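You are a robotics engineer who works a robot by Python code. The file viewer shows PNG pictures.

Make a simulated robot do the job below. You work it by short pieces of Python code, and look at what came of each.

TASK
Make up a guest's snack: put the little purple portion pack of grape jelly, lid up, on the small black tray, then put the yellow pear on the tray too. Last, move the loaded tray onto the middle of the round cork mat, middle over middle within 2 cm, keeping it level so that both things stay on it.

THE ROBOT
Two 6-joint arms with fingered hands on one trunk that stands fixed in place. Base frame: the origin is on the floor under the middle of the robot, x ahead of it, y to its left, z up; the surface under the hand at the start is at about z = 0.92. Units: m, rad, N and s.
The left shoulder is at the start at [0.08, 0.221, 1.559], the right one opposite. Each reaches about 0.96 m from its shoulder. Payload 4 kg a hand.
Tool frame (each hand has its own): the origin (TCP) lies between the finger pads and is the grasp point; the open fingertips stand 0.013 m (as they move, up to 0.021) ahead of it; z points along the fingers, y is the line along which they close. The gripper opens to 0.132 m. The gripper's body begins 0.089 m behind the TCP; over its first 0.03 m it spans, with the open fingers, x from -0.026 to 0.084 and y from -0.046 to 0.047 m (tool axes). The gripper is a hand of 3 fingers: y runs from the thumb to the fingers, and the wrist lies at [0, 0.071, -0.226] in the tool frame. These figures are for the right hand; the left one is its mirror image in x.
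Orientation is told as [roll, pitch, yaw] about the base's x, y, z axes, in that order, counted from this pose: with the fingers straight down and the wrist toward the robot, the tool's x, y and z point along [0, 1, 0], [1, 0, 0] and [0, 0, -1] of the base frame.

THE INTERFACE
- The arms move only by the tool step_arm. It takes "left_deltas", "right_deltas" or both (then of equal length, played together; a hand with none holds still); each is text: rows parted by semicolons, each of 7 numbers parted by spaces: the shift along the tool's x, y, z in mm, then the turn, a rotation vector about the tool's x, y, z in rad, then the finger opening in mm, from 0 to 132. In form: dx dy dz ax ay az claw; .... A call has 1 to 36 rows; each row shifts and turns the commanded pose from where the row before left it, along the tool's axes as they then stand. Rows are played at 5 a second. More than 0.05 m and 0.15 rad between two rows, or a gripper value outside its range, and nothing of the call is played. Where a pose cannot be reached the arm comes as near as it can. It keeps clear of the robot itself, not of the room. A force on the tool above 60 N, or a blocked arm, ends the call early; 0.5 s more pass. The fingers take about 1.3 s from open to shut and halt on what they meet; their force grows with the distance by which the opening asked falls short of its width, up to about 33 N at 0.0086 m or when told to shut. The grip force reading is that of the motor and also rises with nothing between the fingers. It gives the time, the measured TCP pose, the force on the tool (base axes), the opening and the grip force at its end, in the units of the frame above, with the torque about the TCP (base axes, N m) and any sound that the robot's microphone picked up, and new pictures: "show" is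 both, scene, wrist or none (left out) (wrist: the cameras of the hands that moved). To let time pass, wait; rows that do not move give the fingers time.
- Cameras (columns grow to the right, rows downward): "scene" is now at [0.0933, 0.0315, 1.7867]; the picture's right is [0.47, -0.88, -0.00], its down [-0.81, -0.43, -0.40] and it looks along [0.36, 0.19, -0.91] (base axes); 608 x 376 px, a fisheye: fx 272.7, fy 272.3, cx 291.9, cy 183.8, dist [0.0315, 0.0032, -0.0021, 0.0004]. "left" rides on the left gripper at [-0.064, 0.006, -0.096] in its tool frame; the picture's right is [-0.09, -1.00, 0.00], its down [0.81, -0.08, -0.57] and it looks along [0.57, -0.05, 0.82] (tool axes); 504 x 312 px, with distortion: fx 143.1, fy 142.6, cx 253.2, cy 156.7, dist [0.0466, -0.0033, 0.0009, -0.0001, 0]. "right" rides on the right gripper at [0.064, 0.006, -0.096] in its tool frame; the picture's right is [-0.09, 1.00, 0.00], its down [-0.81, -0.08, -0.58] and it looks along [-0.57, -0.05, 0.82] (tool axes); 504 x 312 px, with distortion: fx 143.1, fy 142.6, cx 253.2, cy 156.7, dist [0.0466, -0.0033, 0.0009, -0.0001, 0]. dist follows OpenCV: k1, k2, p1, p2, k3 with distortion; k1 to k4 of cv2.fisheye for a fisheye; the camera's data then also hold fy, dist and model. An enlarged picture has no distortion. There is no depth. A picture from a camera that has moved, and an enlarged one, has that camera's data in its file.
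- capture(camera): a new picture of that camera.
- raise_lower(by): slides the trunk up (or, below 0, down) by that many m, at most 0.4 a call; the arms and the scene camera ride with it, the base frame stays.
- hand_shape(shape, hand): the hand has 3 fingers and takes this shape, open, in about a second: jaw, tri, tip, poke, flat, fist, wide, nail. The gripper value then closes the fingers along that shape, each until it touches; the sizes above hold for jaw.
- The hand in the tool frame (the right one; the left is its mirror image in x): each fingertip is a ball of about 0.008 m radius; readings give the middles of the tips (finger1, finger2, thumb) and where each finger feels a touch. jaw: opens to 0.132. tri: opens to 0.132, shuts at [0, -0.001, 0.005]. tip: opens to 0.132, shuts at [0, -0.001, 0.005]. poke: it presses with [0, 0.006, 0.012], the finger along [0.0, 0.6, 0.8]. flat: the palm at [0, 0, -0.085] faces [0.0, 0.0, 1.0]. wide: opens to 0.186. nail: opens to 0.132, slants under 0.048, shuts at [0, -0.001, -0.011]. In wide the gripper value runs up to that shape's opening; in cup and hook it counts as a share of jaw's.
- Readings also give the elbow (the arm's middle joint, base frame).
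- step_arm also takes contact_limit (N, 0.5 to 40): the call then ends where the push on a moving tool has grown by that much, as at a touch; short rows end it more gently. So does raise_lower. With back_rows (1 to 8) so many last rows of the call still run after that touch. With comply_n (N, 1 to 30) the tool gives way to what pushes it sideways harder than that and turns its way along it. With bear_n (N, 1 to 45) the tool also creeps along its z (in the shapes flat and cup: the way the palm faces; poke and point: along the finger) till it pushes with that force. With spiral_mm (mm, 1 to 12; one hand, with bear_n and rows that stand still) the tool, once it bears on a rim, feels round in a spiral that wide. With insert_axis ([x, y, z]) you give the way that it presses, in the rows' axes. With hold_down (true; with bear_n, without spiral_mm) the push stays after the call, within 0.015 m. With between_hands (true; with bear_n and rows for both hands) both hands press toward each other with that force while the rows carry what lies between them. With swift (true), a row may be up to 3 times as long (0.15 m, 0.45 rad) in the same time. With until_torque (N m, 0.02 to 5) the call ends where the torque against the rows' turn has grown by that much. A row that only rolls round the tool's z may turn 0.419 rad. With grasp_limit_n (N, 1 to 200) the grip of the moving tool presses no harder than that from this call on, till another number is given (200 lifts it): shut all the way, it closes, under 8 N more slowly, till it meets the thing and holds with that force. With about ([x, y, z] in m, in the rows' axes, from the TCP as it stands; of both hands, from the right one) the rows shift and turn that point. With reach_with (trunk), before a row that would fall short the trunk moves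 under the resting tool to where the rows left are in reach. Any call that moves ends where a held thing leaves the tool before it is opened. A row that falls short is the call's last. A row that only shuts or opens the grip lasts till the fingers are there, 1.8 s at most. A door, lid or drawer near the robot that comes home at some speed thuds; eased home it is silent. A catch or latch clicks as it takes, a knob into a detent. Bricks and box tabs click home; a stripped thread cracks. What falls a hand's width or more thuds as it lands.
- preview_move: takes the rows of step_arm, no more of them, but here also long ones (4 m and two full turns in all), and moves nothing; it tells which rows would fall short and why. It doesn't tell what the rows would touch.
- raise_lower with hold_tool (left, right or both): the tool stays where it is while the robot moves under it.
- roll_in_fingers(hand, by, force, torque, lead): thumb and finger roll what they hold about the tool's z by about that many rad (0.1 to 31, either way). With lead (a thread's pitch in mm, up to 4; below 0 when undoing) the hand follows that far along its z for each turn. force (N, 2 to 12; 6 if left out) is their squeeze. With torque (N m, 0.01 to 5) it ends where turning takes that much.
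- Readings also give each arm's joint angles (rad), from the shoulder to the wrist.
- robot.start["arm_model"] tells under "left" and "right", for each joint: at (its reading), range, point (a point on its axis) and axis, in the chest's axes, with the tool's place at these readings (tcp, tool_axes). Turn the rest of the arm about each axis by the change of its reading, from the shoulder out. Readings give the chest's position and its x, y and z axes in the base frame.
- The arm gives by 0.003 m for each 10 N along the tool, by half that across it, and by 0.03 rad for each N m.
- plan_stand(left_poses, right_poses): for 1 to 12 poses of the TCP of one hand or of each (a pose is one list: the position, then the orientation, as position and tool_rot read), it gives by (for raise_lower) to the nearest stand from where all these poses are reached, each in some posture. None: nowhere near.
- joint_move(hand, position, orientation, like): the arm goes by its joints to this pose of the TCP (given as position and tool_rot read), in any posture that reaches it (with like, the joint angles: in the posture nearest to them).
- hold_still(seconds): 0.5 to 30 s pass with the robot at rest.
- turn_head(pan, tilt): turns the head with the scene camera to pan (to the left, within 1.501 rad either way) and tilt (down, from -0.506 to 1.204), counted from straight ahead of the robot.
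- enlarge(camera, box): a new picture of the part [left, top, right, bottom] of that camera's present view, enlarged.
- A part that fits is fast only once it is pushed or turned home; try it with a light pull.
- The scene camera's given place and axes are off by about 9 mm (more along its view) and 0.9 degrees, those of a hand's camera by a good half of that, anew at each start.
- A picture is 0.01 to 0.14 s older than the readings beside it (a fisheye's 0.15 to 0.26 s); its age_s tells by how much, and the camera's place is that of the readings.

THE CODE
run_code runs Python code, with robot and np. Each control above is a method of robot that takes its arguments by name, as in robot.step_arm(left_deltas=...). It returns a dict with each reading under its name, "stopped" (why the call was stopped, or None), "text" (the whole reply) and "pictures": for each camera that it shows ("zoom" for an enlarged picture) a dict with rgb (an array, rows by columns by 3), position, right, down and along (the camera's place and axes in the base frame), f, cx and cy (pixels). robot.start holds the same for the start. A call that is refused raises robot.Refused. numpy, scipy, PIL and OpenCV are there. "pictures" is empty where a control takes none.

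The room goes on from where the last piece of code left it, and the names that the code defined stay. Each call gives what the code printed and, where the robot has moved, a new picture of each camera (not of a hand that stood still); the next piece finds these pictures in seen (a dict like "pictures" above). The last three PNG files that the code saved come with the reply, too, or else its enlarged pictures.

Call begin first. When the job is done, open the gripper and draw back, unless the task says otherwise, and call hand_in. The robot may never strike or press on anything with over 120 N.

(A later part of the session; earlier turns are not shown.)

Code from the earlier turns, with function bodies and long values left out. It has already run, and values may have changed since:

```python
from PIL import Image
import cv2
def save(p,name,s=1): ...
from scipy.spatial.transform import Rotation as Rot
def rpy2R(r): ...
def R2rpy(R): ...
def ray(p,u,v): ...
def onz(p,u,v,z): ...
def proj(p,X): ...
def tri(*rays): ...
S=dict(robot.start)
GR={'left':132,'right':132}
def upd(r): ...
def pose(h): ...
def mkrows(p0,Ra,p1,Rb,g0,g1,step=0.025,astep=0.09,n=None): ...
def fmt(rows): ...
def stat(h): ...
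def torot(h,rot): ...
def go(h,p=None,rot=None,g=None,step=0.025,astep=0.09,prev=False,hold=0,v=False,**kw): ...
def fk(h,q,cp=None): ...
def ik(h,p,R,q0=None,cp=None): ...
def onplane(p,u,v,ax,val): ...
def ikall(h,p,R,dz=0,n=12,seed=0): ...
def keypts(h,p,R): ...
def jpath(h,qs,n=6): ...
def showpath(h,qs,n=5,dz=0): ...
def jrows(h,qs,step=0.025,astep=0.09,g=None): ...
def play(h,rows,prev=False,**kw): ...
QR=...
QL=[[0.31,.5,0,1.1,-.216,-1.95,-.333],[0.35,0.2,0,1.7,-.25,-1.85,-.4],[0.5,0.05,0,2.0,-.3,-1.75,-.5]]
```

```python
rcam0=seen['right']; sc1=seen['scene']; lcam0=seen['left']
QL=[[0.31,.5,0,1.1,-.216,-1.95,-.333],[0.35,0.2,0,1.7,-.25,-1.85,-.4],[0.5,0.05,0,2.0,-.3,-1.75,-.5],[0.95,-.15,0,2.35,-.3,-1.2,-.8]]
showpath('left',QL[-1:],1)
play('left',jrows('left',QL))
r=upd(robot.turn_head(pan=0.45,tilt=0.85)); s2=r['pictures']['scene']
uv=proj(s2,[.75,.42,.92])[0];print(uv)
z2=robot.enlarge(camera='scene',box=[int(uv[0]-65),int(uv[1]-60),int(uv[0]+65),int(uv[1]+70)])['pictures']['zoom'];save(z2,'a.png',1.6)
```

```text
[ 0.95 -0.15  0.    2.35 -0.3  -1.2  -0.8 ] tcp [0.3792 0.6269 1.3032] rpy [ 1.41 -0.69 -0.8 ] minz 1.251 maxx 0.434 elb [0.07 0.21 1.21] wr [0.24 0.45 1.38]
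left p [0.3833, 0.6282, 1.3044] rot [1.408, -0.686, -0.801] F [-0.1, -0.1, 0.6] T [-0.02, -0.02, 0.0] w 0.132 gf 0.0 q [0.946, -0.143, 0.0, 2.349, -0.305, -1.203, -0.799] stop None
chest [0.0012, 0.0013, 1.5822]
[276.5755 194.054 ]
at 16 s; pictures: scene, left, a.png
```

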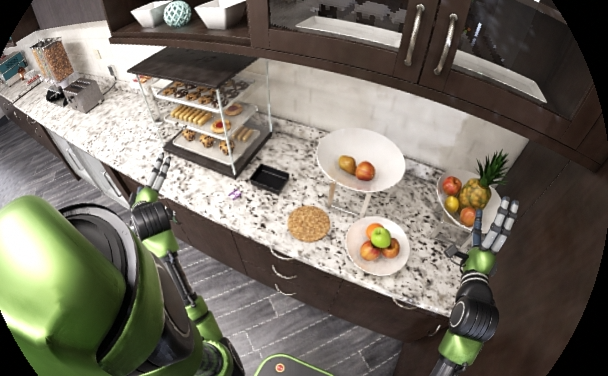

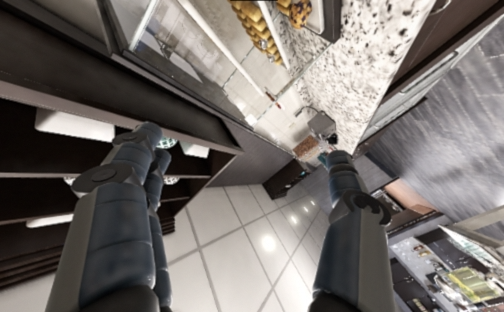

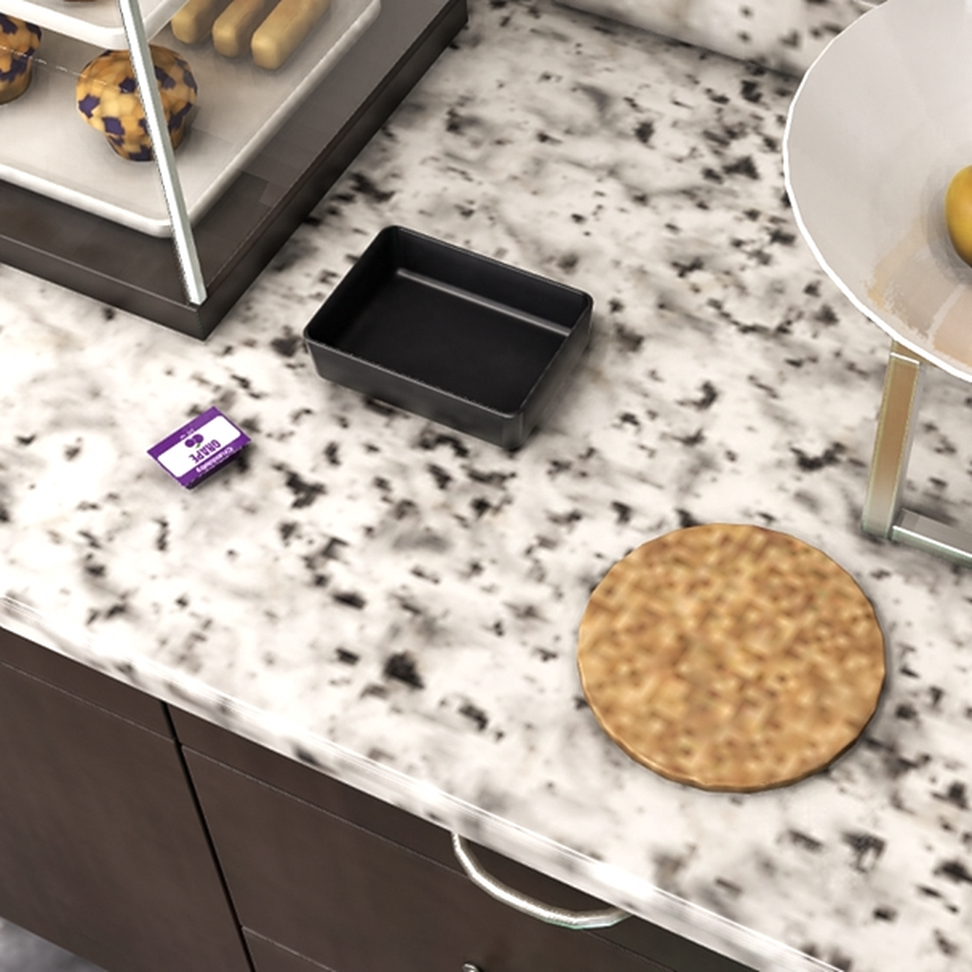

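```python
def zoomat(X,half,cam='scene',pic=None):
    pic=robot.capture(camera=cam)['pictures'][cam] if pic is None else pic
    uv=proj(pic,X)[0]
    H,W=pic['rgb'].shape[:2]
    b=[int(max(0,uv[0]-half)),int(max(0,uv[1]-half)),int(min(W,uv[0]+half)),int(min(H,uv[1]+half))]
    return robot.enlarge(camera=cam,box=b)['pictures']['zoom']
zp2=zoomat([.88,.12,1.12],52,pic=s2);save(zp2,'a.png',1.6)
r=upd(robot.raise_lower(by=-0.28)); stat('left');stat('right');print(S['chest position'])
r=upd(robot.turn_head(pan=0.45,tilt=0.7)); s3=r['pictures']['scene']
z3=zoomat([.75,.42,.92],85,pic=s3);save(z3,'b.png',1.6)
zp3=zoomat([.88,.12,1.12],65,pic=s3);save(zp3,'c.png',1.6)
```

```text
left p [0.3834, 0.6291, 1.0262] rot [1.411, -0.686, -0.8] F [-0.8, 0.0, -0.5] T [0.01, 0.02, 0.01] w 0.132 gf 0.1 q [0.946, -0.145, 0.0, 2.347, -0.305, -1.197, -0.798] stop None
right p [0.5549, -0.2202, 1.1512] rot [-3.139, -1.046, 3.14] F [0.0, 0.6, -0.2] T [-0.03, 0.03, -0.03] w 0.1317 gf 0.1 q [0.0, -0.25, 0.0, 2.447, -0.002, -0.799, 0.0] stop None
[0.0015, -0.0002, 1.303]
at 21 s; pictures: scene, right, left, a.png, b.png, c.png
```

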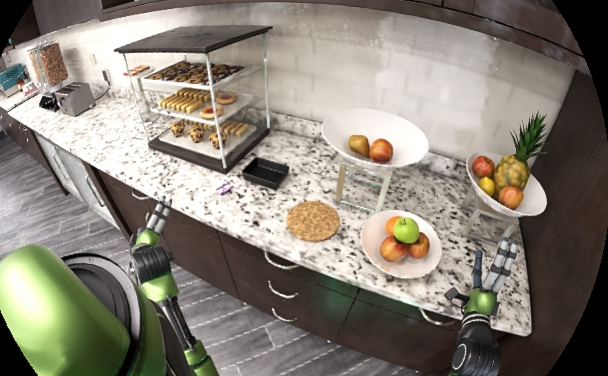

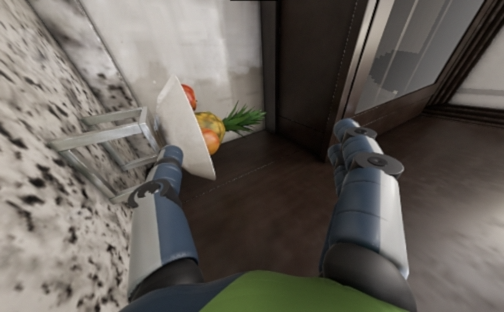

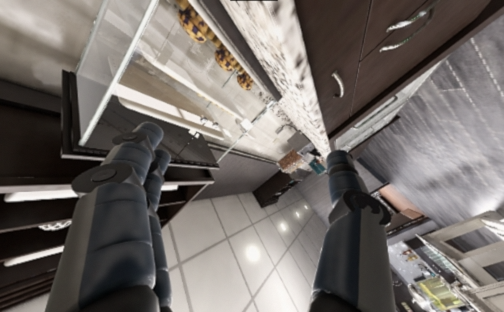

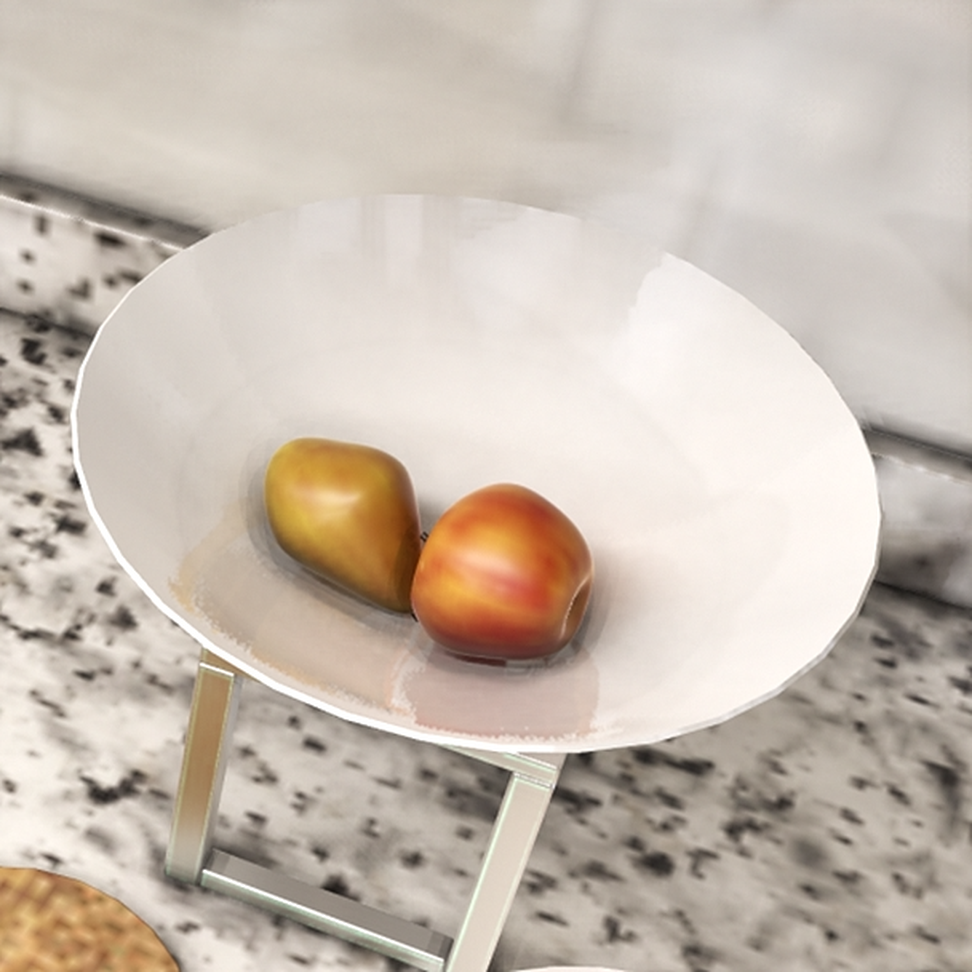

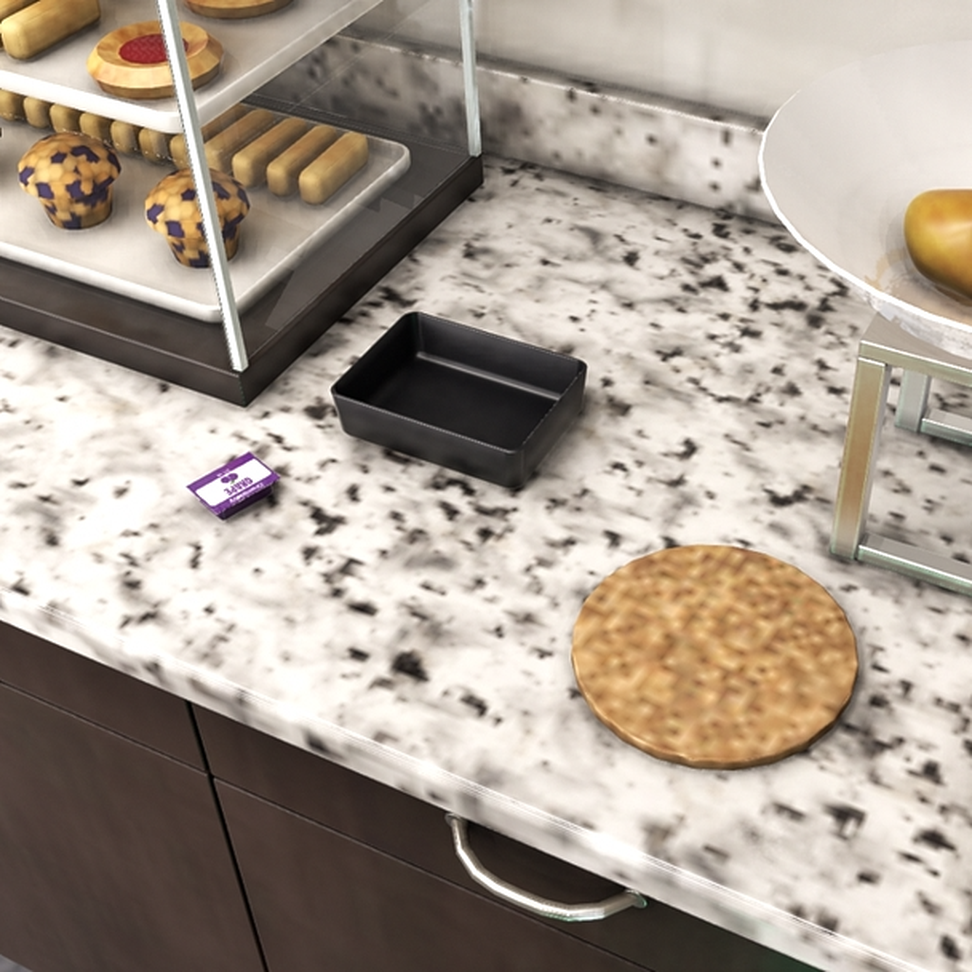

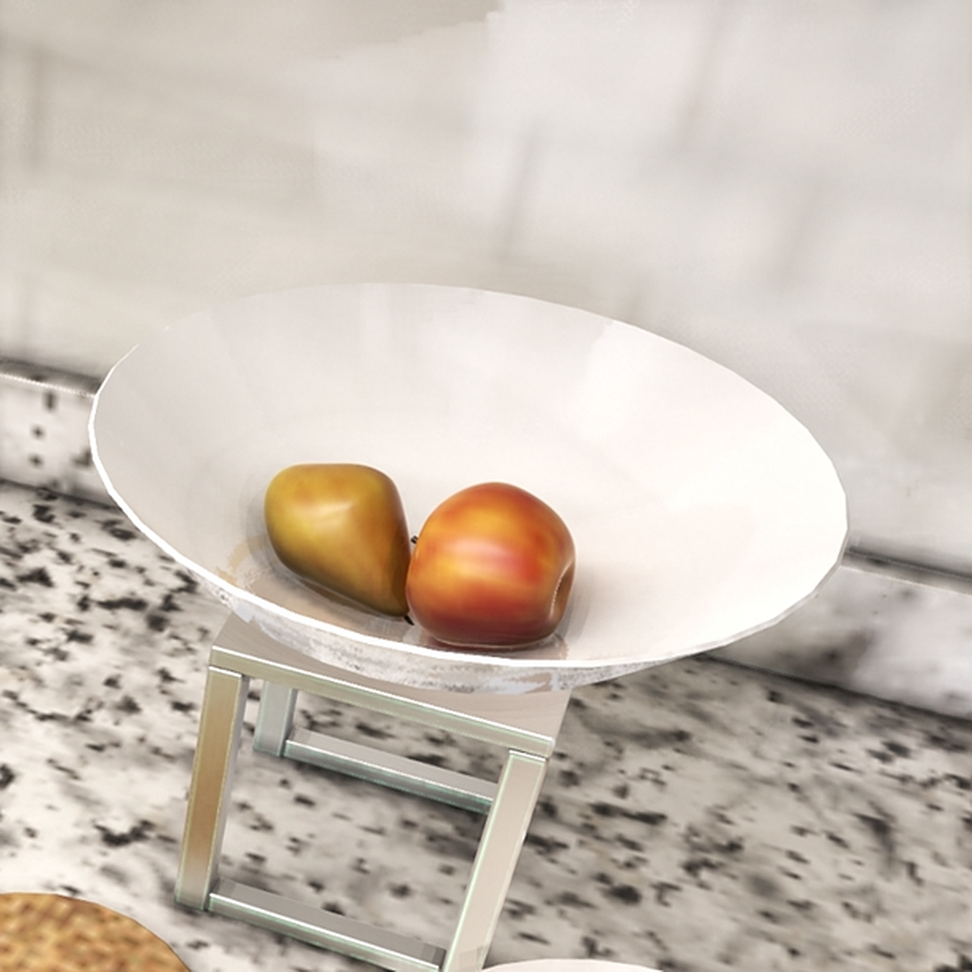

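```python
def rs(p,u,v,s=1.6): return ray(p,(u+.5)/s-.5,(v+.5)/s-.5)
def ozs(p,u,v,z,s=1.6): return onz(p,(u+.5)/s-.5,(v+.5)/s-.5,z)
pairs=dict(jA=((147,450),(187,487)),jB=((215,407),(249,452)),jC=((251,438),(280,477)),jD=((187,489),(221,519)),
 case=((205,340),(245,405)),spot=((402,668),(408,664)),spot2=((812,460),(783,497)),
 tNL=((304,335),(332,391)),tFL=((391,226),(413,312)),tFR=((592,298),(586,364)),tNR=((513,416),(515,453)),tNRb=((515,448),(517,487)))
T={}
for k,(a,b) in pairs.items():
    X,e=tri(rs(z2,*a),rs(z3,*b));T[k]=X;print(k,X,np.round(e,4))
pp=dict(pear=((343,515),(337,530)),apple=((502,572),(490,565)),astem=((424,538),(414,540)),ptip=((413,617),(408,621)),topR=((553,784),(547,757)),topL=((200,664),(211,664)),legb=((198,884),(208,908)),bowlL=((73,415),(91,425)),bowlR=((882,520),(848,520)),bowlN=((440,742),(440,655)),bowlF=((540,208),(520,297)))
for k,(a,b) in pp.items():
    X,e=tri(rs(zp2,*a),rs(zp3,*b));T[k]=X;print(k,X,np.round(e,4))
def circ(P):
    P=np.array(P);A=np.c_[2*P[:,:2],np.ones(len(P))];c=np.linalg.lstsq(A,(P[:,:2]**2).sum(1),rcond=None)[0];r=np.sqrt(c[2]+c[0]**2+c[1]**2);return c[:2],r,np.linalg.norm(P[:,:2]-c[:2],axis=1)-r
for zz in (.915,.925):
  print(circ([ozs(z2,u,v,zz) for u,v in [(578,645),(625,557),(725,523),(830,560),(886,655),(845,745),(740,785),(630,743)]]))
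  print(circ([ozs(z3,u,v,zz) for u,v in [(572,645),(615,570),(700,545),(800,570),(858,655),(820,730),(725,760),(620,725)]]))
for zz in (1.15,1.18,1.2):
  print(zz,circ([ozs(zp2,u,v,zz) for u,v in [(73,415),(130,290),(400,194),(665,250),(860,425),(882,520),(820,660),(570,750),(350,718),(140,585)]]))
  print(zz,circ([ozs(zp3,u,v,zz) for u,v in [(91,425),(135,348),(390,283),(615,320),(800,430),(848,520),(780,620),(550,665),(330,632),(140,530)]]))
```

```text
jA [0.6451 0.6015 0.9317] [0.0002 0.0002]
jB [0.6853 0.5787 0.94  ] [0.0001 0.0001]
jC [0.6777 0.549  0.9348] [0. 0.]
jD [0.6348 0.5673 0.925 ] [0.0002 0.0002]
case [0.7344 0.6198 0.9315] [0.0001 0.0001]
spot [0.5855 0.3944 0.9181] [0. 0.]
spot2 [0.8149 0.2429 0.9252] [0.0004 0.0004]
tNL [0.7429 0.5479 0.9622] [0.0004 0.0004]
tFL [0.8453 0.5456 0.9648] [0.0007 0.0007]
tFR [0.8453 0.4038 0.9632] [0.0003 0.0003]
tNR [0.7449 0.4065 0.9569] [0.0003 0.0003]
tNRb [0.7447 0.4063 0.9272] [0.0003 0.0003]
pear [0.8445 0.1611 1.1275] [0.0003 0.0003]
apple [0.833  0.0891 1.135 ] [0.0005 0.0005]
astem [0.8369 0.1244 1.1363] [0.0002 0.0002]
ptip [0.8269 0.1186 1.0993] [0.001 0.001]
topR [0.7804 0.0412 1.0784] [0.0002 0.0002]
topL [0.775  0.1958 1.0839] [0.0006 0.0006]
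legb [0.779  0.18   0.9275] [0.0008 0.0008]
bowlL [0.799  0.2722 1.1791] [0.0005 0.0005]
bowlR [ 0.9135 -0.0489  1.1517] [0.0026 0.0026]
bowlN [0.6968 0.0865 1.1739] [0.0027 0.0027]
bowlF [1.0194 0.1264 1.1806] [0.0065 0.0065]
(array([0.679 , 0.2364]), np.float64(0.08536092242280538), array([ 0.0006,  0.0001,  0.0007, -0.0013,  0.0005, -0.    ,  0.001 ,
       -0.0016]))
(array([0.6824, 0.2369]), np.float64(0.08654869657402964), array([ 0.    ,  0.0007, -0.0001, -0.0003, -0.0003,  0.0003,  0.0008,
       -0.0012]))
(array([0.6728, 0.2342]), np.float64(0.08443157106273436), array([ 0.0006,  0.0001,  0.0007, -0.0013,  0.0005, -0.    ,  0.001 ,
       -0.0016]))
(array([0.6737, 0.2339]), np.float64(0.08522390403501709), array([ 0.    ,  0.0007, -0.0001, -0.0003, -0.0003,  0.0003,  0.0008,
       -0.0012]))
1.15 (array([0.8887, 0.1224]), np.float64(0.1726431132195734), array([-0.0014, -0.0004,  0.0011,  0.0011, -0.0009, -0.0015,  0.0001,
        0.001 ,  0.0011, -0.0002]))
1.15 (array([0.9089, 0.1242]), np.float64(0.17838449643366058), array([-0.0035, -0.0024,  0.0042,  0.0029, -0.0049, -0.0022,  0.001 ,
        0.0021,  0.0027, -0.0002]))
1.18 (array([0.8545, 0.1187]), np.float64(0.1650655076649488), array([-0.0014, -0.0004,  0.0011,  0.0011, -0.0008, -0.0014,  0.0001,
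        0.001 ,  0.001 , -0.0002]))
1.18 (array([0.8521, 0.1182]), np.float64(0.16559096334016485), array([-0.0032, -0.0022,  0.0039,  0.0026, -0.0046, -0.0021,  0.0009,
        0.002 ,  0.0026, -0.0002]))
1.2 (array([0.8318, 0.1162]), np.float64(0.16001377062853298), array([-0.0013, -0.0004,  0.0011,  0.001 , -0.0008, -0.0014,  0.0001,
        0.001 ,  0.001 , -0.0002]))
1.2 (array([0.8142, 0.1143]), np.float64(0.15706194127783354), array([-0.0031, -0.0021,  0.0037,  0.0025, -0.0043, -0.002 ,  0.0009,
        0.0019,  0.0024, -0.0002]))
at 21 s; pictures: none, as the robot has not moved
```

```python
for pz,pts in ((z2,[(147,450),(215,407),(251,438),(187,489)]),(z3,[(187,487),(249,452),(280,477),(221,519)])):
    P=np.array([ozs(pz,u,v,.935) for u,v in pts]);print(P.mean(0),[ (round(np.linalg.norm(P[(i+1)%4]-P[i]),4),round(np.degrees(np.arctan2(*(P[(i+1)%4]-P[i])[[1,0]])),1)) for i in range(4)])
def RY(yaw,ty=0,tx=0): return rpy2R([0,0,yaw])@Rot.from_rotvec([tx,ty,0]).as_matrix()
qh,e=ik('left',np.array([.63,.57,1.05]),RY(-2.04),[.45,.9,0,1.1,-.5,-1.5,-2.3]);print(qh,e)
QL=[[0.8,0.3,0,2.0,-.3,-1.4,-1.6],list(qh)]
showpath('left',QL,5)
for ty in (0,.1,.17,.26):
  for p in ([.785,.50,.935],[.785,.45,.935]):
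    for dz in (-.26,-.36):
      q,e=ik('left',np.array(p),RY(-np.pi/2,ty),qh,np.array([.0015,0,1.558+dz]));print(ty,p,dz,np.round(q,2),round(e,4),np.round(RY(-np.pi/2,ty)[:,2],2))
```

```text
[0.6595 0.5729 0.935 ] [(np.float64(0.049), np.float64(-21.4)), (np.float64(0.0346), np.float64(-108.7)), (np.float64(0.0504), np.float64(165.3)), (np.float64(0.0404), np.float64(69.4))]
[0.6592 0.5724 0.935 ] [(np.float64(0.0497), np.float64(-18.0)), (np.float64(0.0363), np.float64(-109.7)), (np.float64(0.0516), np.float64(168.7)), (np.float64(0.0424), np.float64(68.4))]
[ 0.5027  0.8544  0.      1.4071 -0.3728 -1.6515 -2.6922] 2.5838224270406028e-11
[ 0.92 -0.06  0.    2.28 -0.3  -1.24 -0.96] tcp [0.4109 0.6325 1.0155] rpy [ 1.31 -0.58 -0.84] minz 0.967 maxx 0.465 elb [0.09 0.23 0.93] wr [0.27 0.47 1.1 ]
[ 0.89  0.03  0.    2.21 -0.3  -1.28 -1.12] tcp [0.4407 0.637  1.0086] rpy [ 1.21 -0.48 -0.9 ] minz 0.967 maxx 0.493 elb [0.11 0.26 0.93] wr [0.29 0.48 1.11]
[ 0.86  0.12  0.    2.14 -0.3  -1.32 -1.28] tcp [0.4685 0.6396 1.0045] rpy [ 1.11 -0.37 -0.96] minz 0.971 maxx 0.521 elb [0.13 0.28 0.94] wr [0.32 0.5  1.12]
[ 0.83  0.21  0.    2.07 -0.3  -1.36 -1.44] tcp [0.494  0.6407 1.0037] rpy [ 1.01 -0.28 -1.04] minz 0.976 maxx 0.545 elb [0.15 0.31 0.94] wr [0.35 0.51 1.14]
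[ 0.8  0.3  0.   2.  -0.3 -1.4 -1.6] tcp [0.5171 0.6403 1.0064] rpy [ 0.91 -0.19 -1.13] minz 0.984 maxx 0.564 elb [0.18 0.33 0.96] wr [0.37 0.53 1.16]
[ 0.74  0.41  0.    1.88 -0.31 -1.45 -1.82] tcp [0.5491 0.6302 0.9989] rpy [ 0.73 -0.09 -1.28] minz 0.982 maxx 0.587 elb [0.21 0.34 0.98] wr [0.42 0.53 1.17]
[ 0.68  0.52  0.    1.76 -0.33 -1.5  -2.04] tcp [0.5758 0.6174 0.9993] rpy [ 0.55 -0.02 -1.45] minz 0.984 maxx 0.602 elb [0.25 0.36 1.  ] wr [0.47 0.54 1.19]
[ 0.62  0.63  0.    1.64 -0.34 -1.55 -2.26] tcp [0.5977 0.6026 1.008 ] rpy [ 0.36  0.02 -1.64] minz 0.990 maxx 0.609 elb [0.28 0.37 1.02] wr [0.51 0.53 1.22]
[ 0.56  0.74  0.    1.53 -0.36 -1.6  -2.47] tcp [0.6155 0.5866 1.025 ] rpy [ 0.18  0.03 -1.84] minz 1.008 maxx 0.638 elb [0.32 0.37 1.05] wr [0.56 0.52 1.25]
[ 0.5   0.85  0.    1.41 -0.37 -1.65 -2.69] tcp [0.63 0.57 1.05] rpy [ 0.    0.   -2.04] minz 1.037 maxx 0.668 elb [0.35 0.37 1.09] wr [0.6  0.51 1.28]
0 [0.785, 0.5, 0.935] -0.26 [ 0.29  1.28  0.    0.21 -0.69 -1.28 -1.72] 0.0246 [ 0.  0. -1.]
0 [0.785, 0.5, 0.935] -0.36 [ 0.29  1.42  0.    0.21 -0.67 -1.4  -1.82] 0.0151 [ 0.  0. -1.]
0 [0.785, 0.45, 0.935] -0.26 [ 0.22  1.28  0.    0.21 -0.7  -1.34 -1.68] 0.0147 [ 0.  0. -1.]
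0 [0.785, 0.45, 0.935] -0.36 [ 0.22  1.42  0.    0.21 -0.68 -1.46 -1.77] 0.0052 [ 0.  0. -1.]
0.1 [0.785, 0.5, 0.935] -0.26 [ 0.3   1.27  0.    0.21 -0.68 -1.23 -1.68] 0.008 [ 0.1  0.  -1. ]
0.1 [0.785, 0.5, 0.935] -0.36 [ 0.3   1.34  0.    0.37 -0.64 -1.42 -1.83] 0.0 [ 0.1  0.  -1. ]
0.1 [0.785, 0.45, 0.935] -0.26 [ 0.23  1.19  0.    0.39 -0.67 -1.36 -1.69] 0.0 [ 0.1  0.  -1. ]
0.1 [0.785, 0.45, 0.935] -0.36 [ 0.23  1.22  0.    0.63 -0.66 -1.56 -1.85] 0.0 [ 0.1  0.  -1. ]
0.17 [0.785, 0.5, 0.935] -0.26 [ 0.3   1.16  0.    0.43 -0.65 -1.27 -1.72] 0.0 [ 0.17  0.   -0.99]
0.17 [0.785, 0.5, 0.935] -0.36 [ 0.3   1.2   0.    0.65 -0.62 -1.48 -1.87] 0.0 [ 0.17  0.   -0.99]
0.17 [0.785, 0.45, 0.935] -0.26 [ 0.23  1.06  0.    0.65 -0.65 -1.4  -1.73] 0.0 [ 0.17  0.   -0.99]
0.17 [0.785, 0.45, 0.935] -0.36 [ 0.23  1.13  0.    0.8  -0.64 -1.58 -1.86] 0.0 [ 0.17  0.   -0.99]
0.26 [0.785, 0.5, 0.935] -0.26 [ 0.31  1.02  0.    0.71 -0.61 -1.31 -1.75] 0.0 [ 0.26  0.   -0.97]
0.26 [0.785, 0.5, 0.935] -0.36 [ 0.31  1.1   0.    0.85 -0.59 -1.49 -1.88] 0.0 [ 0.26  0.   -0.97]
0.26 [0.785, 0.45, 0.935] -0.26 [ 0.24  0.95  0.    0.84 -0.63 -1.4  -1.73] 0.0 [ 0.26  0.   -0.97]
0.26 [0.785, 0.45, 0.935] -0.36 [ 0.24  1.05  0.    0.96 -0.62 -1.57 -1.86] 0.0 [ 0.26  0.   -0.97]
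at 21 s; pictures: none, as the robot has not moved
```

```python
qh,e=ik('left',np.array([.645,.575,1.03]),RY(-1.90),qh);print(qh,e)
QL=[[0.8,0.35,0,2.05,-.3,-1.4,-1.6],list(qh)]
play('left',jrows('left',QL,g=70))
l1=robot.capture(camera='left')['pictures']['left']
zl1=zoomat([.66,.573,.935],45,'left',l1);save(zl1,'a.png',1.6)
s4=robot.capture(camera='scene')['pictures']['scene']
z4=zoomat([.66,.57,1.02],60,pic=s4);save(z4,'b.png',1.6)
print(S['left_fingertips'])
```

```text
[ 0.4856  0.8793  0.      1.2884 -0.458  -1.6163 -2.5392] 2.946836387169124e-13
left p [0.6478, 0.5765, 1.0273] rot [-0.003, -0.005, -1.896] F [-0.2, 0.5, 0.5] T [0.0, 0.03, -0.01] w 0.0697 gf 0.0 q [0.487, 0.873, 0.0, 1.304, -0.459, -1.625, -2.541] stop None
chest [0.0044, 0.0017, 1.304]
[[-0.0126, 0.0432, 0.0051], [0.012, 0.0429, 0.0052], [-0.0005, -0.0441, 0.0043]]
at 27 s; pictures: scene, left, a.png, b.png
```

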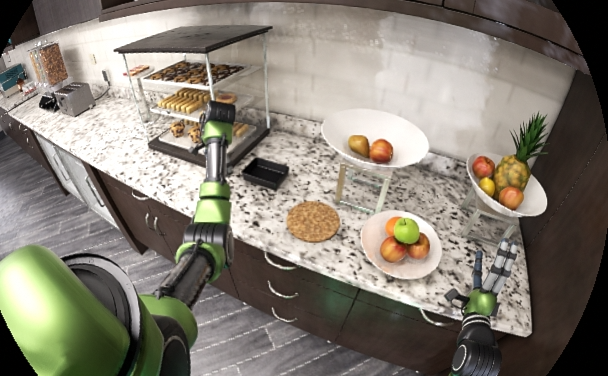

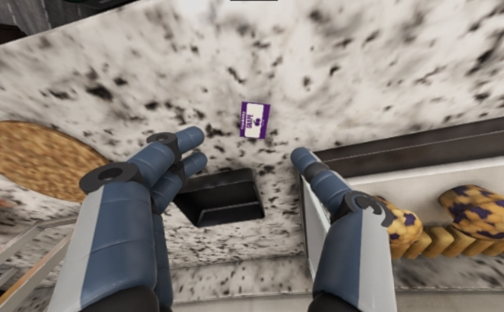

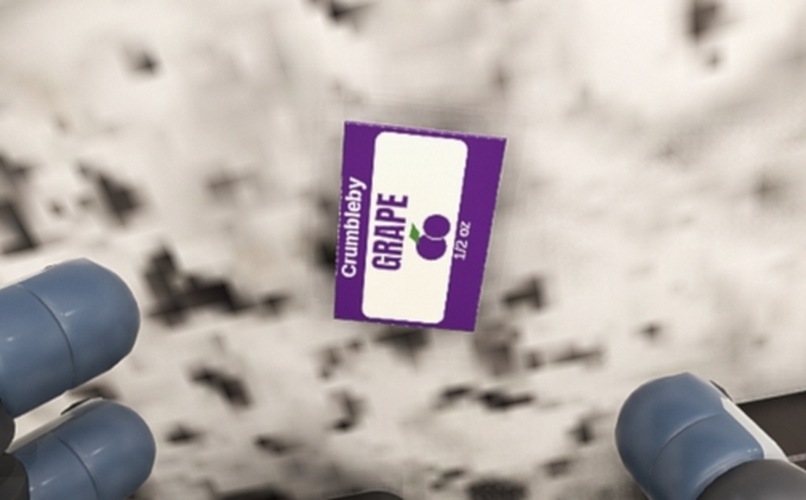

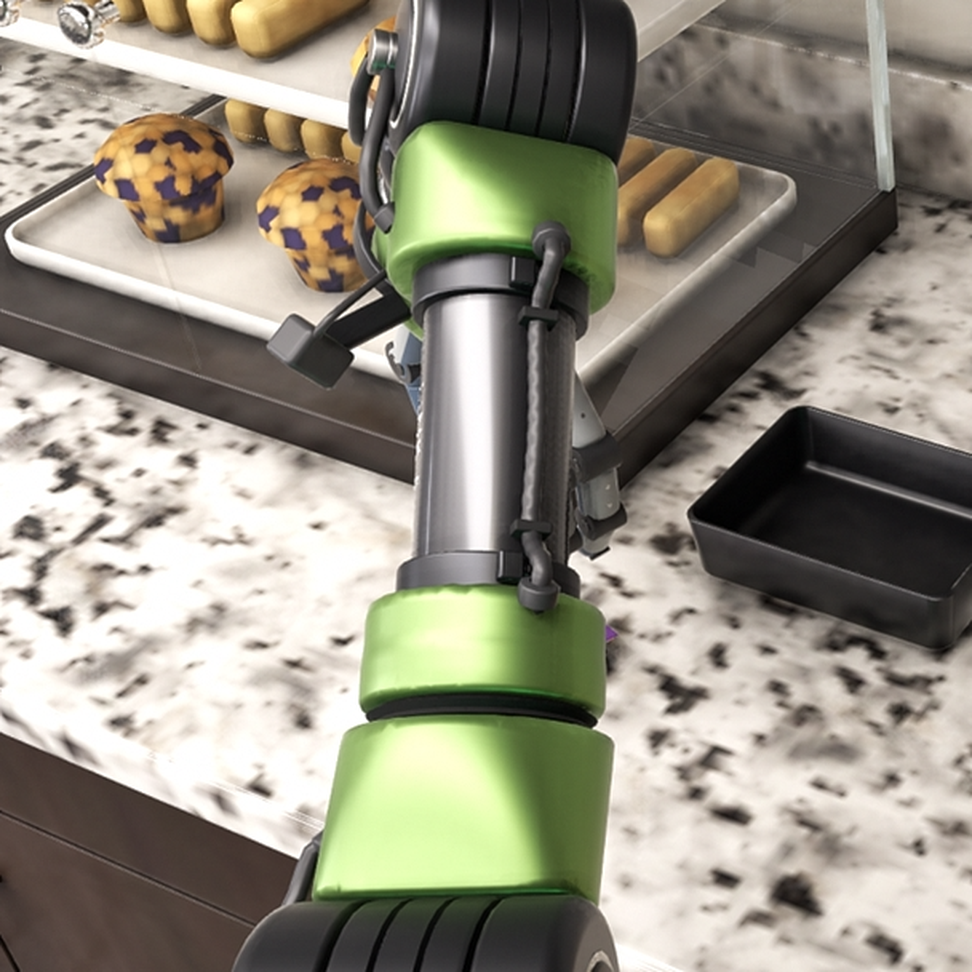

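```python
c=[(505,139),(474,331),(334,318),(345,122)]
for zz in (.93,.935,.94):
    P=np.array([ozs(zl1,u,v,zz) for u,v in c]);print(zz,P.mean(0),[ (round(float(np.linalg.norm(P[(i+1)%4]-P[i])),4),round(float(np.degrees(np.arctan2(*(P[(i+1)%4]-P[i])[[1,0]]))),1)) for i in range(4)])
for a,b,d in zip(c[:3],[(147,450),(215,407),(251,438)],[(187,487),(249,452),(280,477)]): print(tri(rs(zl1,*a),rs(z2,*b),rs(z3,*d)))
zt1=zoomat([.795,.476,.95],55,'left',l1);save(zt1,'a.png',1.6)
save(l1,'b.png',2.5)
print(l1['position'])
```

```text
0.93 [0.6574 0.5752 0.93  ] [(0.0507, -19.0), (0.0378, -109.2), (0.0506, 160.7), (0.0375, 70.8)]
0.935 [0.6556 0.5756 0.935 ] [(0.0493, -19.0), (0.0368, -109.2), (0.0493, 160.7), (0.0365, 70.8)]
0.94 [0.6537 0.576  0.94  ] [(0.048, -19.0), (0.0359, -109.2), (0.048, 160.7), (0.0356, 70.8)]
(array([0.6412, 0.5995, 0.935 ]), [np.float64(0.0031732461544048914), np.float64(0.0016530042718178953), np.float64(0.001656889128231182)])
(array([0.6891, 0.5838, 0.933 ]), [np.float64(0.0028542320009342544), np.float64(0.0013121371624711432), np.float64(0.0019137622661236442)])
(array([0.676 , 0.549 , 0.9347]), [np.float64(0.0029067607810273678), np.float64(0.0015173429379132042), np.float64(0.0013944194080370738)])
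[0.585  0.5915 1.1231]
at 27 s; pictures: a.png, b.png
```

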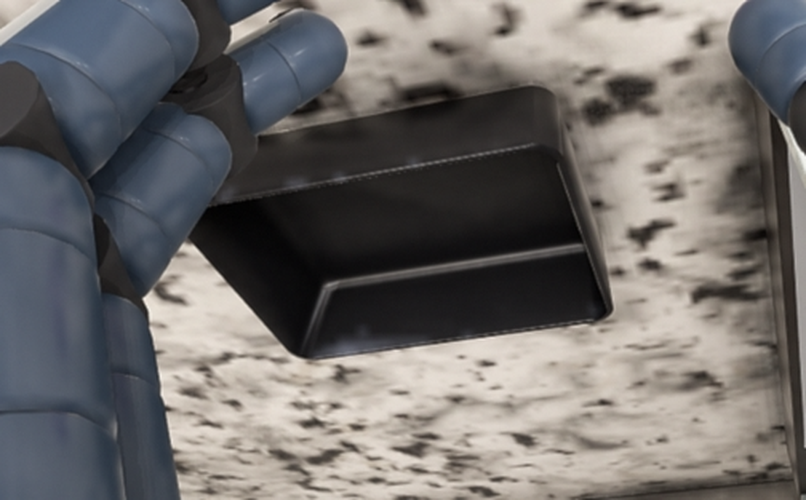

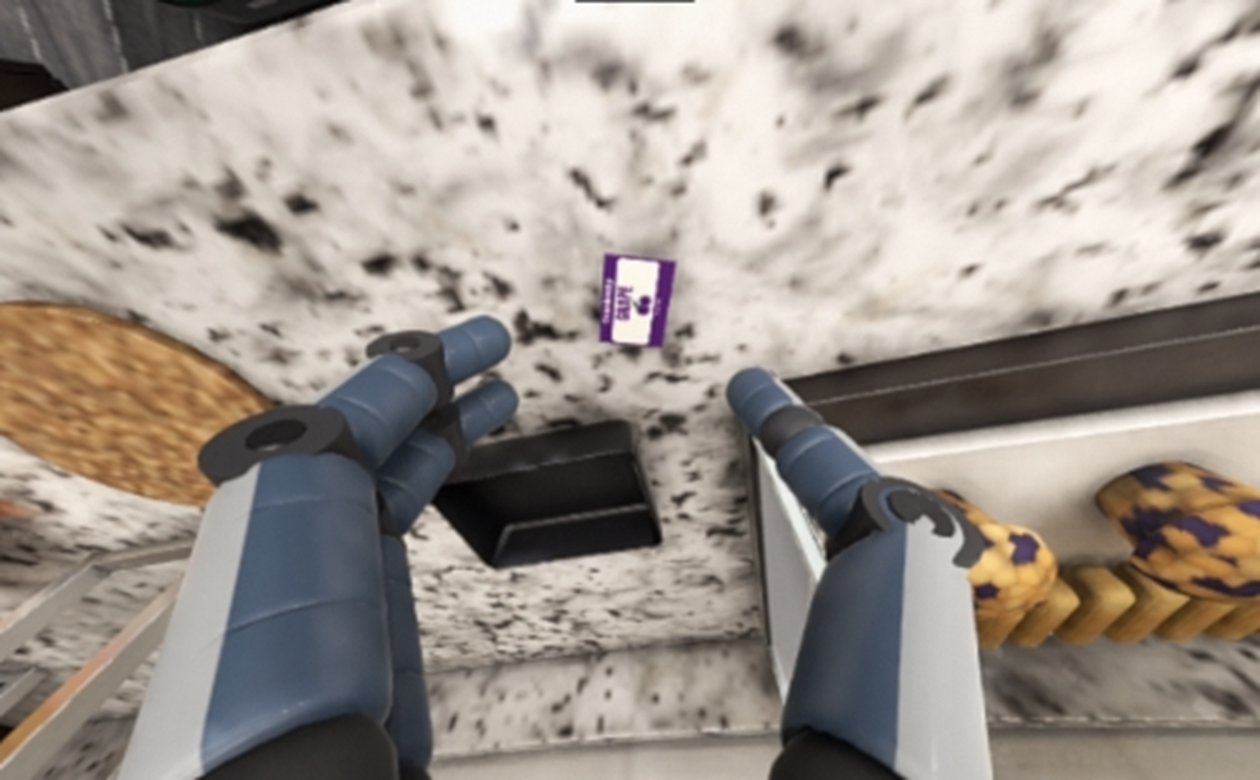

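```python
def toolpt(pic,u,v,s,xplane,h='left'):
    p,R=pose(h);o,d=rs(pic,u,v,s);o=R.T@(o-p);d=R.T@d
    return o+d*(xplane-o[0])/d[0]
for n,u,v,x in [('tipF',488,340,-.0126),('j2',405,345,-.022),('j1',275,435,-.024),('j1out',198,462,-.024),('tipT',750,392,0),('tj2',800,425,-.005),('tj1',915,515,-.012),('tj1out',982,550,-.012)]:
    print(n,toolpt(l1,u,v,2.5,x))
for n,uv in dict(NL=(552,147),FL=(610,317),FR=(303,357)).items(): print(n,ozs(zt1,*uv,.962),tri(rs(zt1,*uv),rs(z2,*pairs['t'+n][0]),rs(z3,*pairs['t'+n][1])))
go('left',g=46,hold=4)
l2=robot.capture(camera='left')['pictures']['left'];save(l2,'b.png',2.5);print(S['left_fingertips'])
```

```text
tipF [-0.0126  0.0443  0.0005]
j2 [-0.022   0.0535 -0.0225]
j1 [-0.024   0.0546 -0.0548]
j1out [-0.024   0.0592 -0.0604]
tipT [ 0.     -0.0388  0.0023]
tj2 [-0.005  -0.0452 -0.0198]
tj1 [-0.012  -0.0508 -0.053 ]
tj1out [-0.012  -0.058  -0.0592]
NL [0.7377 0.5529 0.962 ] (array([0.7461, 0.5512, 0.9566]), [np.float64(0.0024274991569076623), np.float64(0.0004723963290919381), np.float64(0.001970724853054478)])
FL [0.8389 0.5534 0.962 ] (array([0.8537, 0.5516, 0.955 ]), [np.float64(0.0020631015896789336), np.float64(0.0005786630727298092), np.float64(0.0024182290313969645)])
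FR [0.8379 0.414  0.962 ] (array([0.8504, 0.4065, 0.9566]), [np.float64(0.0021719493432460803), np.float64(0.00035745965991497143), np.float64(0.0018947442156046267)])
left p [0.6479, 0.5765, 1.0273] rot [-0.003, -0.005, -1.896] F [0.6, -0.9, -0.1] T [0.02, 0.02, -0.03] w 0.0454 gf 0.1 q [0.487, 0.874, 0.0, 1.304, -0.459, -1.625, -2.541] stop None
[[-0.0119, 0.0314, 0.0047], [0.0121, 0.0305, 0.006], [0.0004, -0.0311, 0.0045]]
at 29 s; pictures: scene, left, b.png
```

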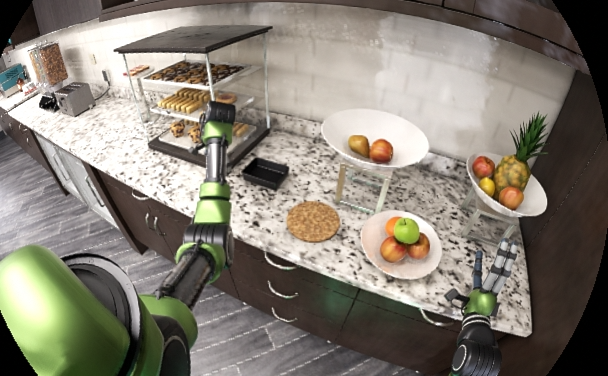

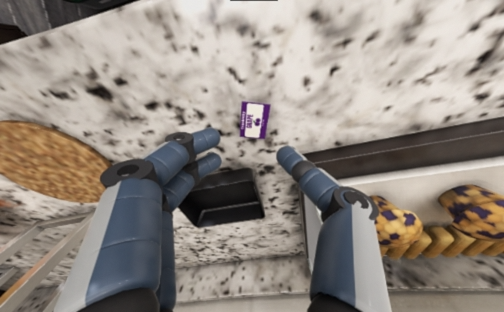

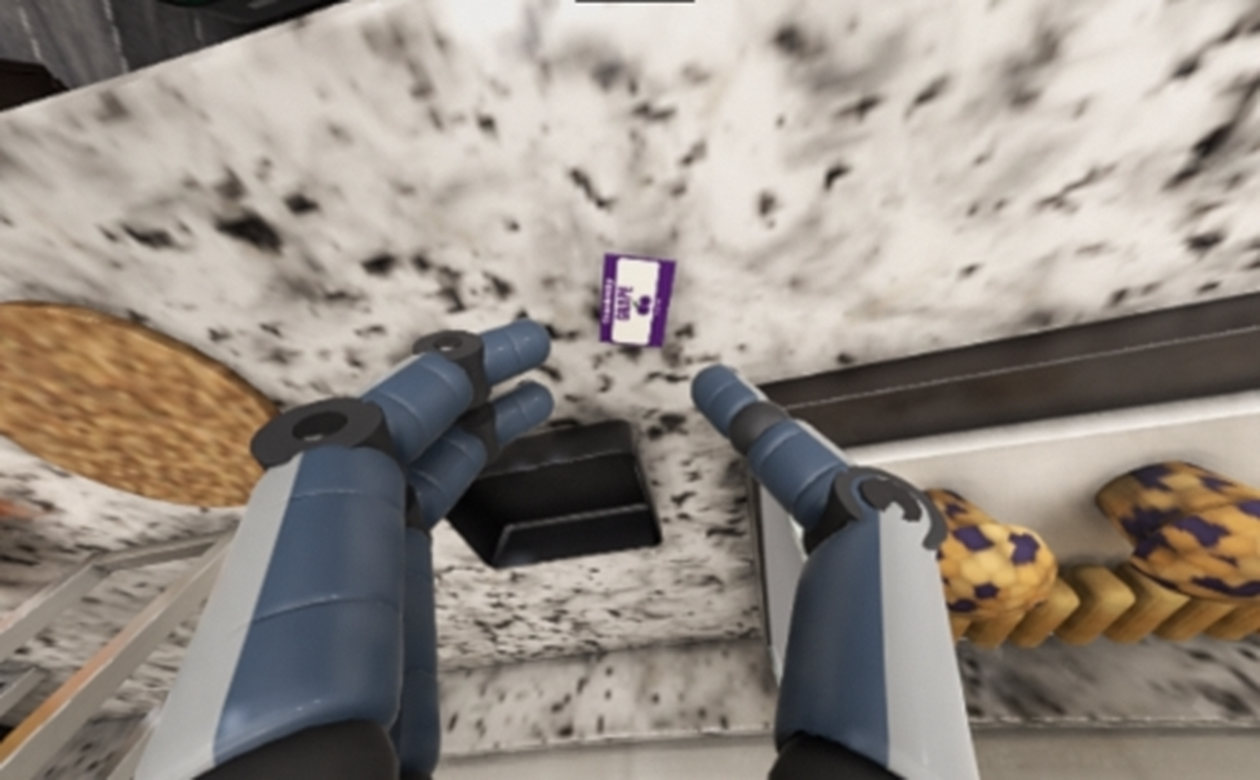

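```python
r=upd(robot.raise_lower(by=-0.06,hold_tool='left'));stat('left');stat('right');print(S['chest position'])
RJ=RY(-1.905,.15)
J=np.array([.657,.5745,.937])
go('left',J+[0,0,.03],RJ,g=58,step=.012,hold=2)
l3=robot.capture(camera='left')['pictures']['left']
zl3=zoomat([.657,.5745,.945],70,'left',l3);save(zl3,'a.png',1.6)
p,R=pose('left');print(proj(zl3,p+np.array(S['left_fingertips'])@R.T)*1.6)
```

```text
left p [0.6485, 0.5765, 1.0303] rot [-0.003, -0.003, -1.896] F [-1.0, -0.7, 1.2] T [0.0, 0.02, 0.05] w 0.0454 gf 0.0 q [0.487, 0.965, 0.0, 1.311, -0.464, -1.714, -2.585] stop None
right p [0.5548, -0.2198, 1.092] rot [-3.139, -1.046, 3.139] F [0.2, 0.7, 0.7] T [0.02, 0.0, 0.01] w 0.1317 gf 0.0 q [0.0, -0.258, 0.0, 2.445, 0.0, -0.787, 0.0] stop None
[0.0029, 0.0016, 1.2463]
left p [0.6552, 0.5744, 0.9655] rot [0.15, -0.002, -1.91] F [-0.2, -0.2, -0.6] T [0.0, 0.04, 0.0] w 0.0574 gf 0.0 q [0.52, 0.819, 0.0, 1.388, -0.337, -1.567, -2.487] stop None
[[236.8725 226.3684]
 [241.1682 320.515 ]
 [564.5182 301.858 ]]
at 32 s; pictures: scene, right, left, a.png
```

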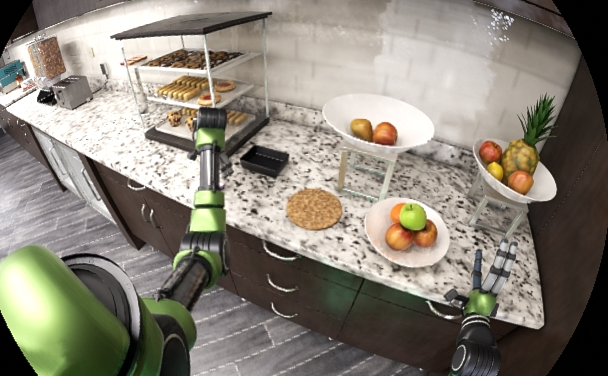

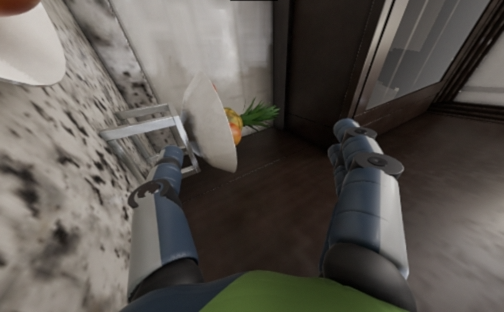

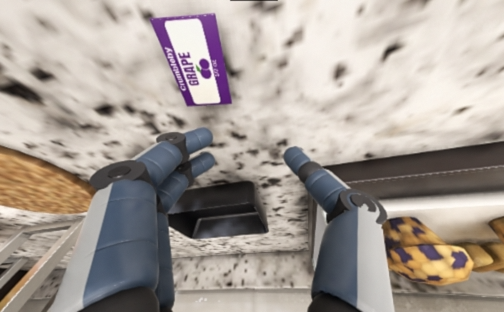

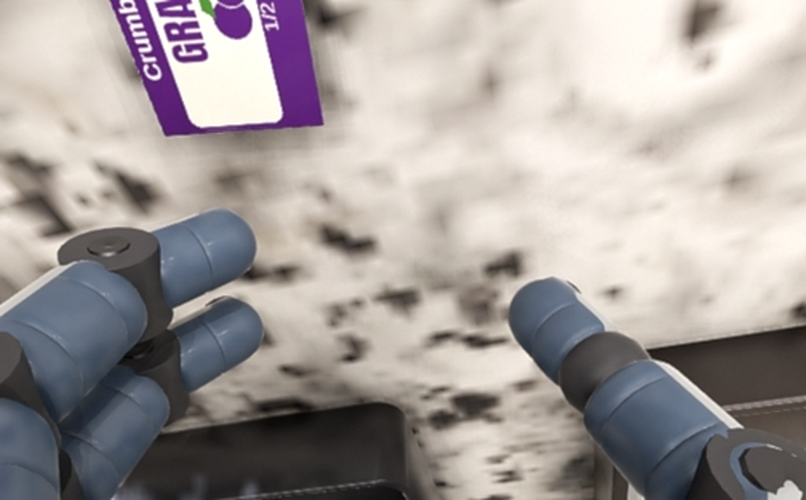

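```python
def ortho(pic,x0,x1,y0,y1,z,res=0.0005):
    xs=np.arange(x1,x0,-res);ys=np.arange(y1,y0,-res)
    X,Y=np.meshgrid(xs,ys,indexing='ij')
    P=np.stack([X.ravel(),Y.ravel(),np.full(X.size,z)],1)
    uv=proj(pic,P).astype(np.float32)
    return cv2.remap(np.asarray(pic['rgb']).astype(np.uint8),uv[:,0].reshape(X.shape),uv[:,1].reshape(X.shape),cv2.INTER_CUBIC)
ims=[ortho(q,.55,.76,.48,.68,.922) for q in (z3,l1,l3)]
Image.fromarray(np.hstack(ims)).save('a.png')
print({k:v for k,v in l3.items() if k!='rgb'})
l4=robot.capture(camera='left')['pictures']['left'];save(l4,'b.png',2)
r=upd(robot.hold_still(seconds=0.5));print(r['text'])
```

```text
{'position': array([0.5813, 0.5939, 1.0511]), 'right': array([ 0.2448,  0.9695, -0.0167]), 'down': array([ 0.7059, -0.1663,  0.6885]), 'along': array([ 0.6646, -0.1804, -0.7251]), 'f': 143.1, 'cx': 253.2, 'cy': 156.7, 'fy': 142.6, 'dist': array([ 0.0466, -0.0033,  0.0009, -0.0001,  0.    ]), 'model': 'radial', 'age_s': 0.024}
time: 33.0
left_position: [0.6554, 0.5746, 0.9652]
left_tool_rot: [0.15, -0.002, -1.91]
left_ft_force: [0.0, 0.0, 0.4]
left_mean force: [0.0, 0.0, -0.39]
left_ft_torque: [0.02, 0.02, 0.02]
left_grip_width: 0.0574
left_gripper_force: 0.1
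left_shape: jaw
left_fingertips: [[-0.0118, 0.0369, 0.0056], [0.0124, 0.0377, 0.0045], [-0.0002, -0.0378, 0.0043]]
left_joint angles: [0.52, 0.819, 0.0, 1.386, -0.337, -1.567, -2.487]
left_elbow: [0.341, 0.3693, 1.0159]
right_position: [0.555, -0.2198, 1.0915]
right_tool_rot: [-3.138, -1.048, 3.139]
right_ft_force: [-0.8, -0.2, -0.3]
right_mean force: [0.03, -0.17, 0.14]
right_ft_torque: [0.0, -0.02, -0.04]
right_grip_width: 0.1317
right_gripper_force: 0.0
right_shape: jaw
right_fingertips: [[0.0119, 0.0734, 0.0048], [-0.0113, 0.0746, 0.0055], [0.0001, -0.0752, 0.0039]]
right_joint angles: [0.0, -0.258, 0.0, 2.443, 0.0, -0.787, 0.0]
right_elbow: [0.0219, -0.2202, 0.8746]
trunk travel left (down, up): [-0.496, 0.344]
chest position: [0.0028, 0.0017, 1.2463]
chest axes: [[1.0, 0.0, -0.0023], [0.0, 1.0, -0.0009], [0.0023, 0.0009, 1.0]]
head pan, tilt: [0.449, 0.702]
at 33 s; pictures: scene, a.png, b.png
```

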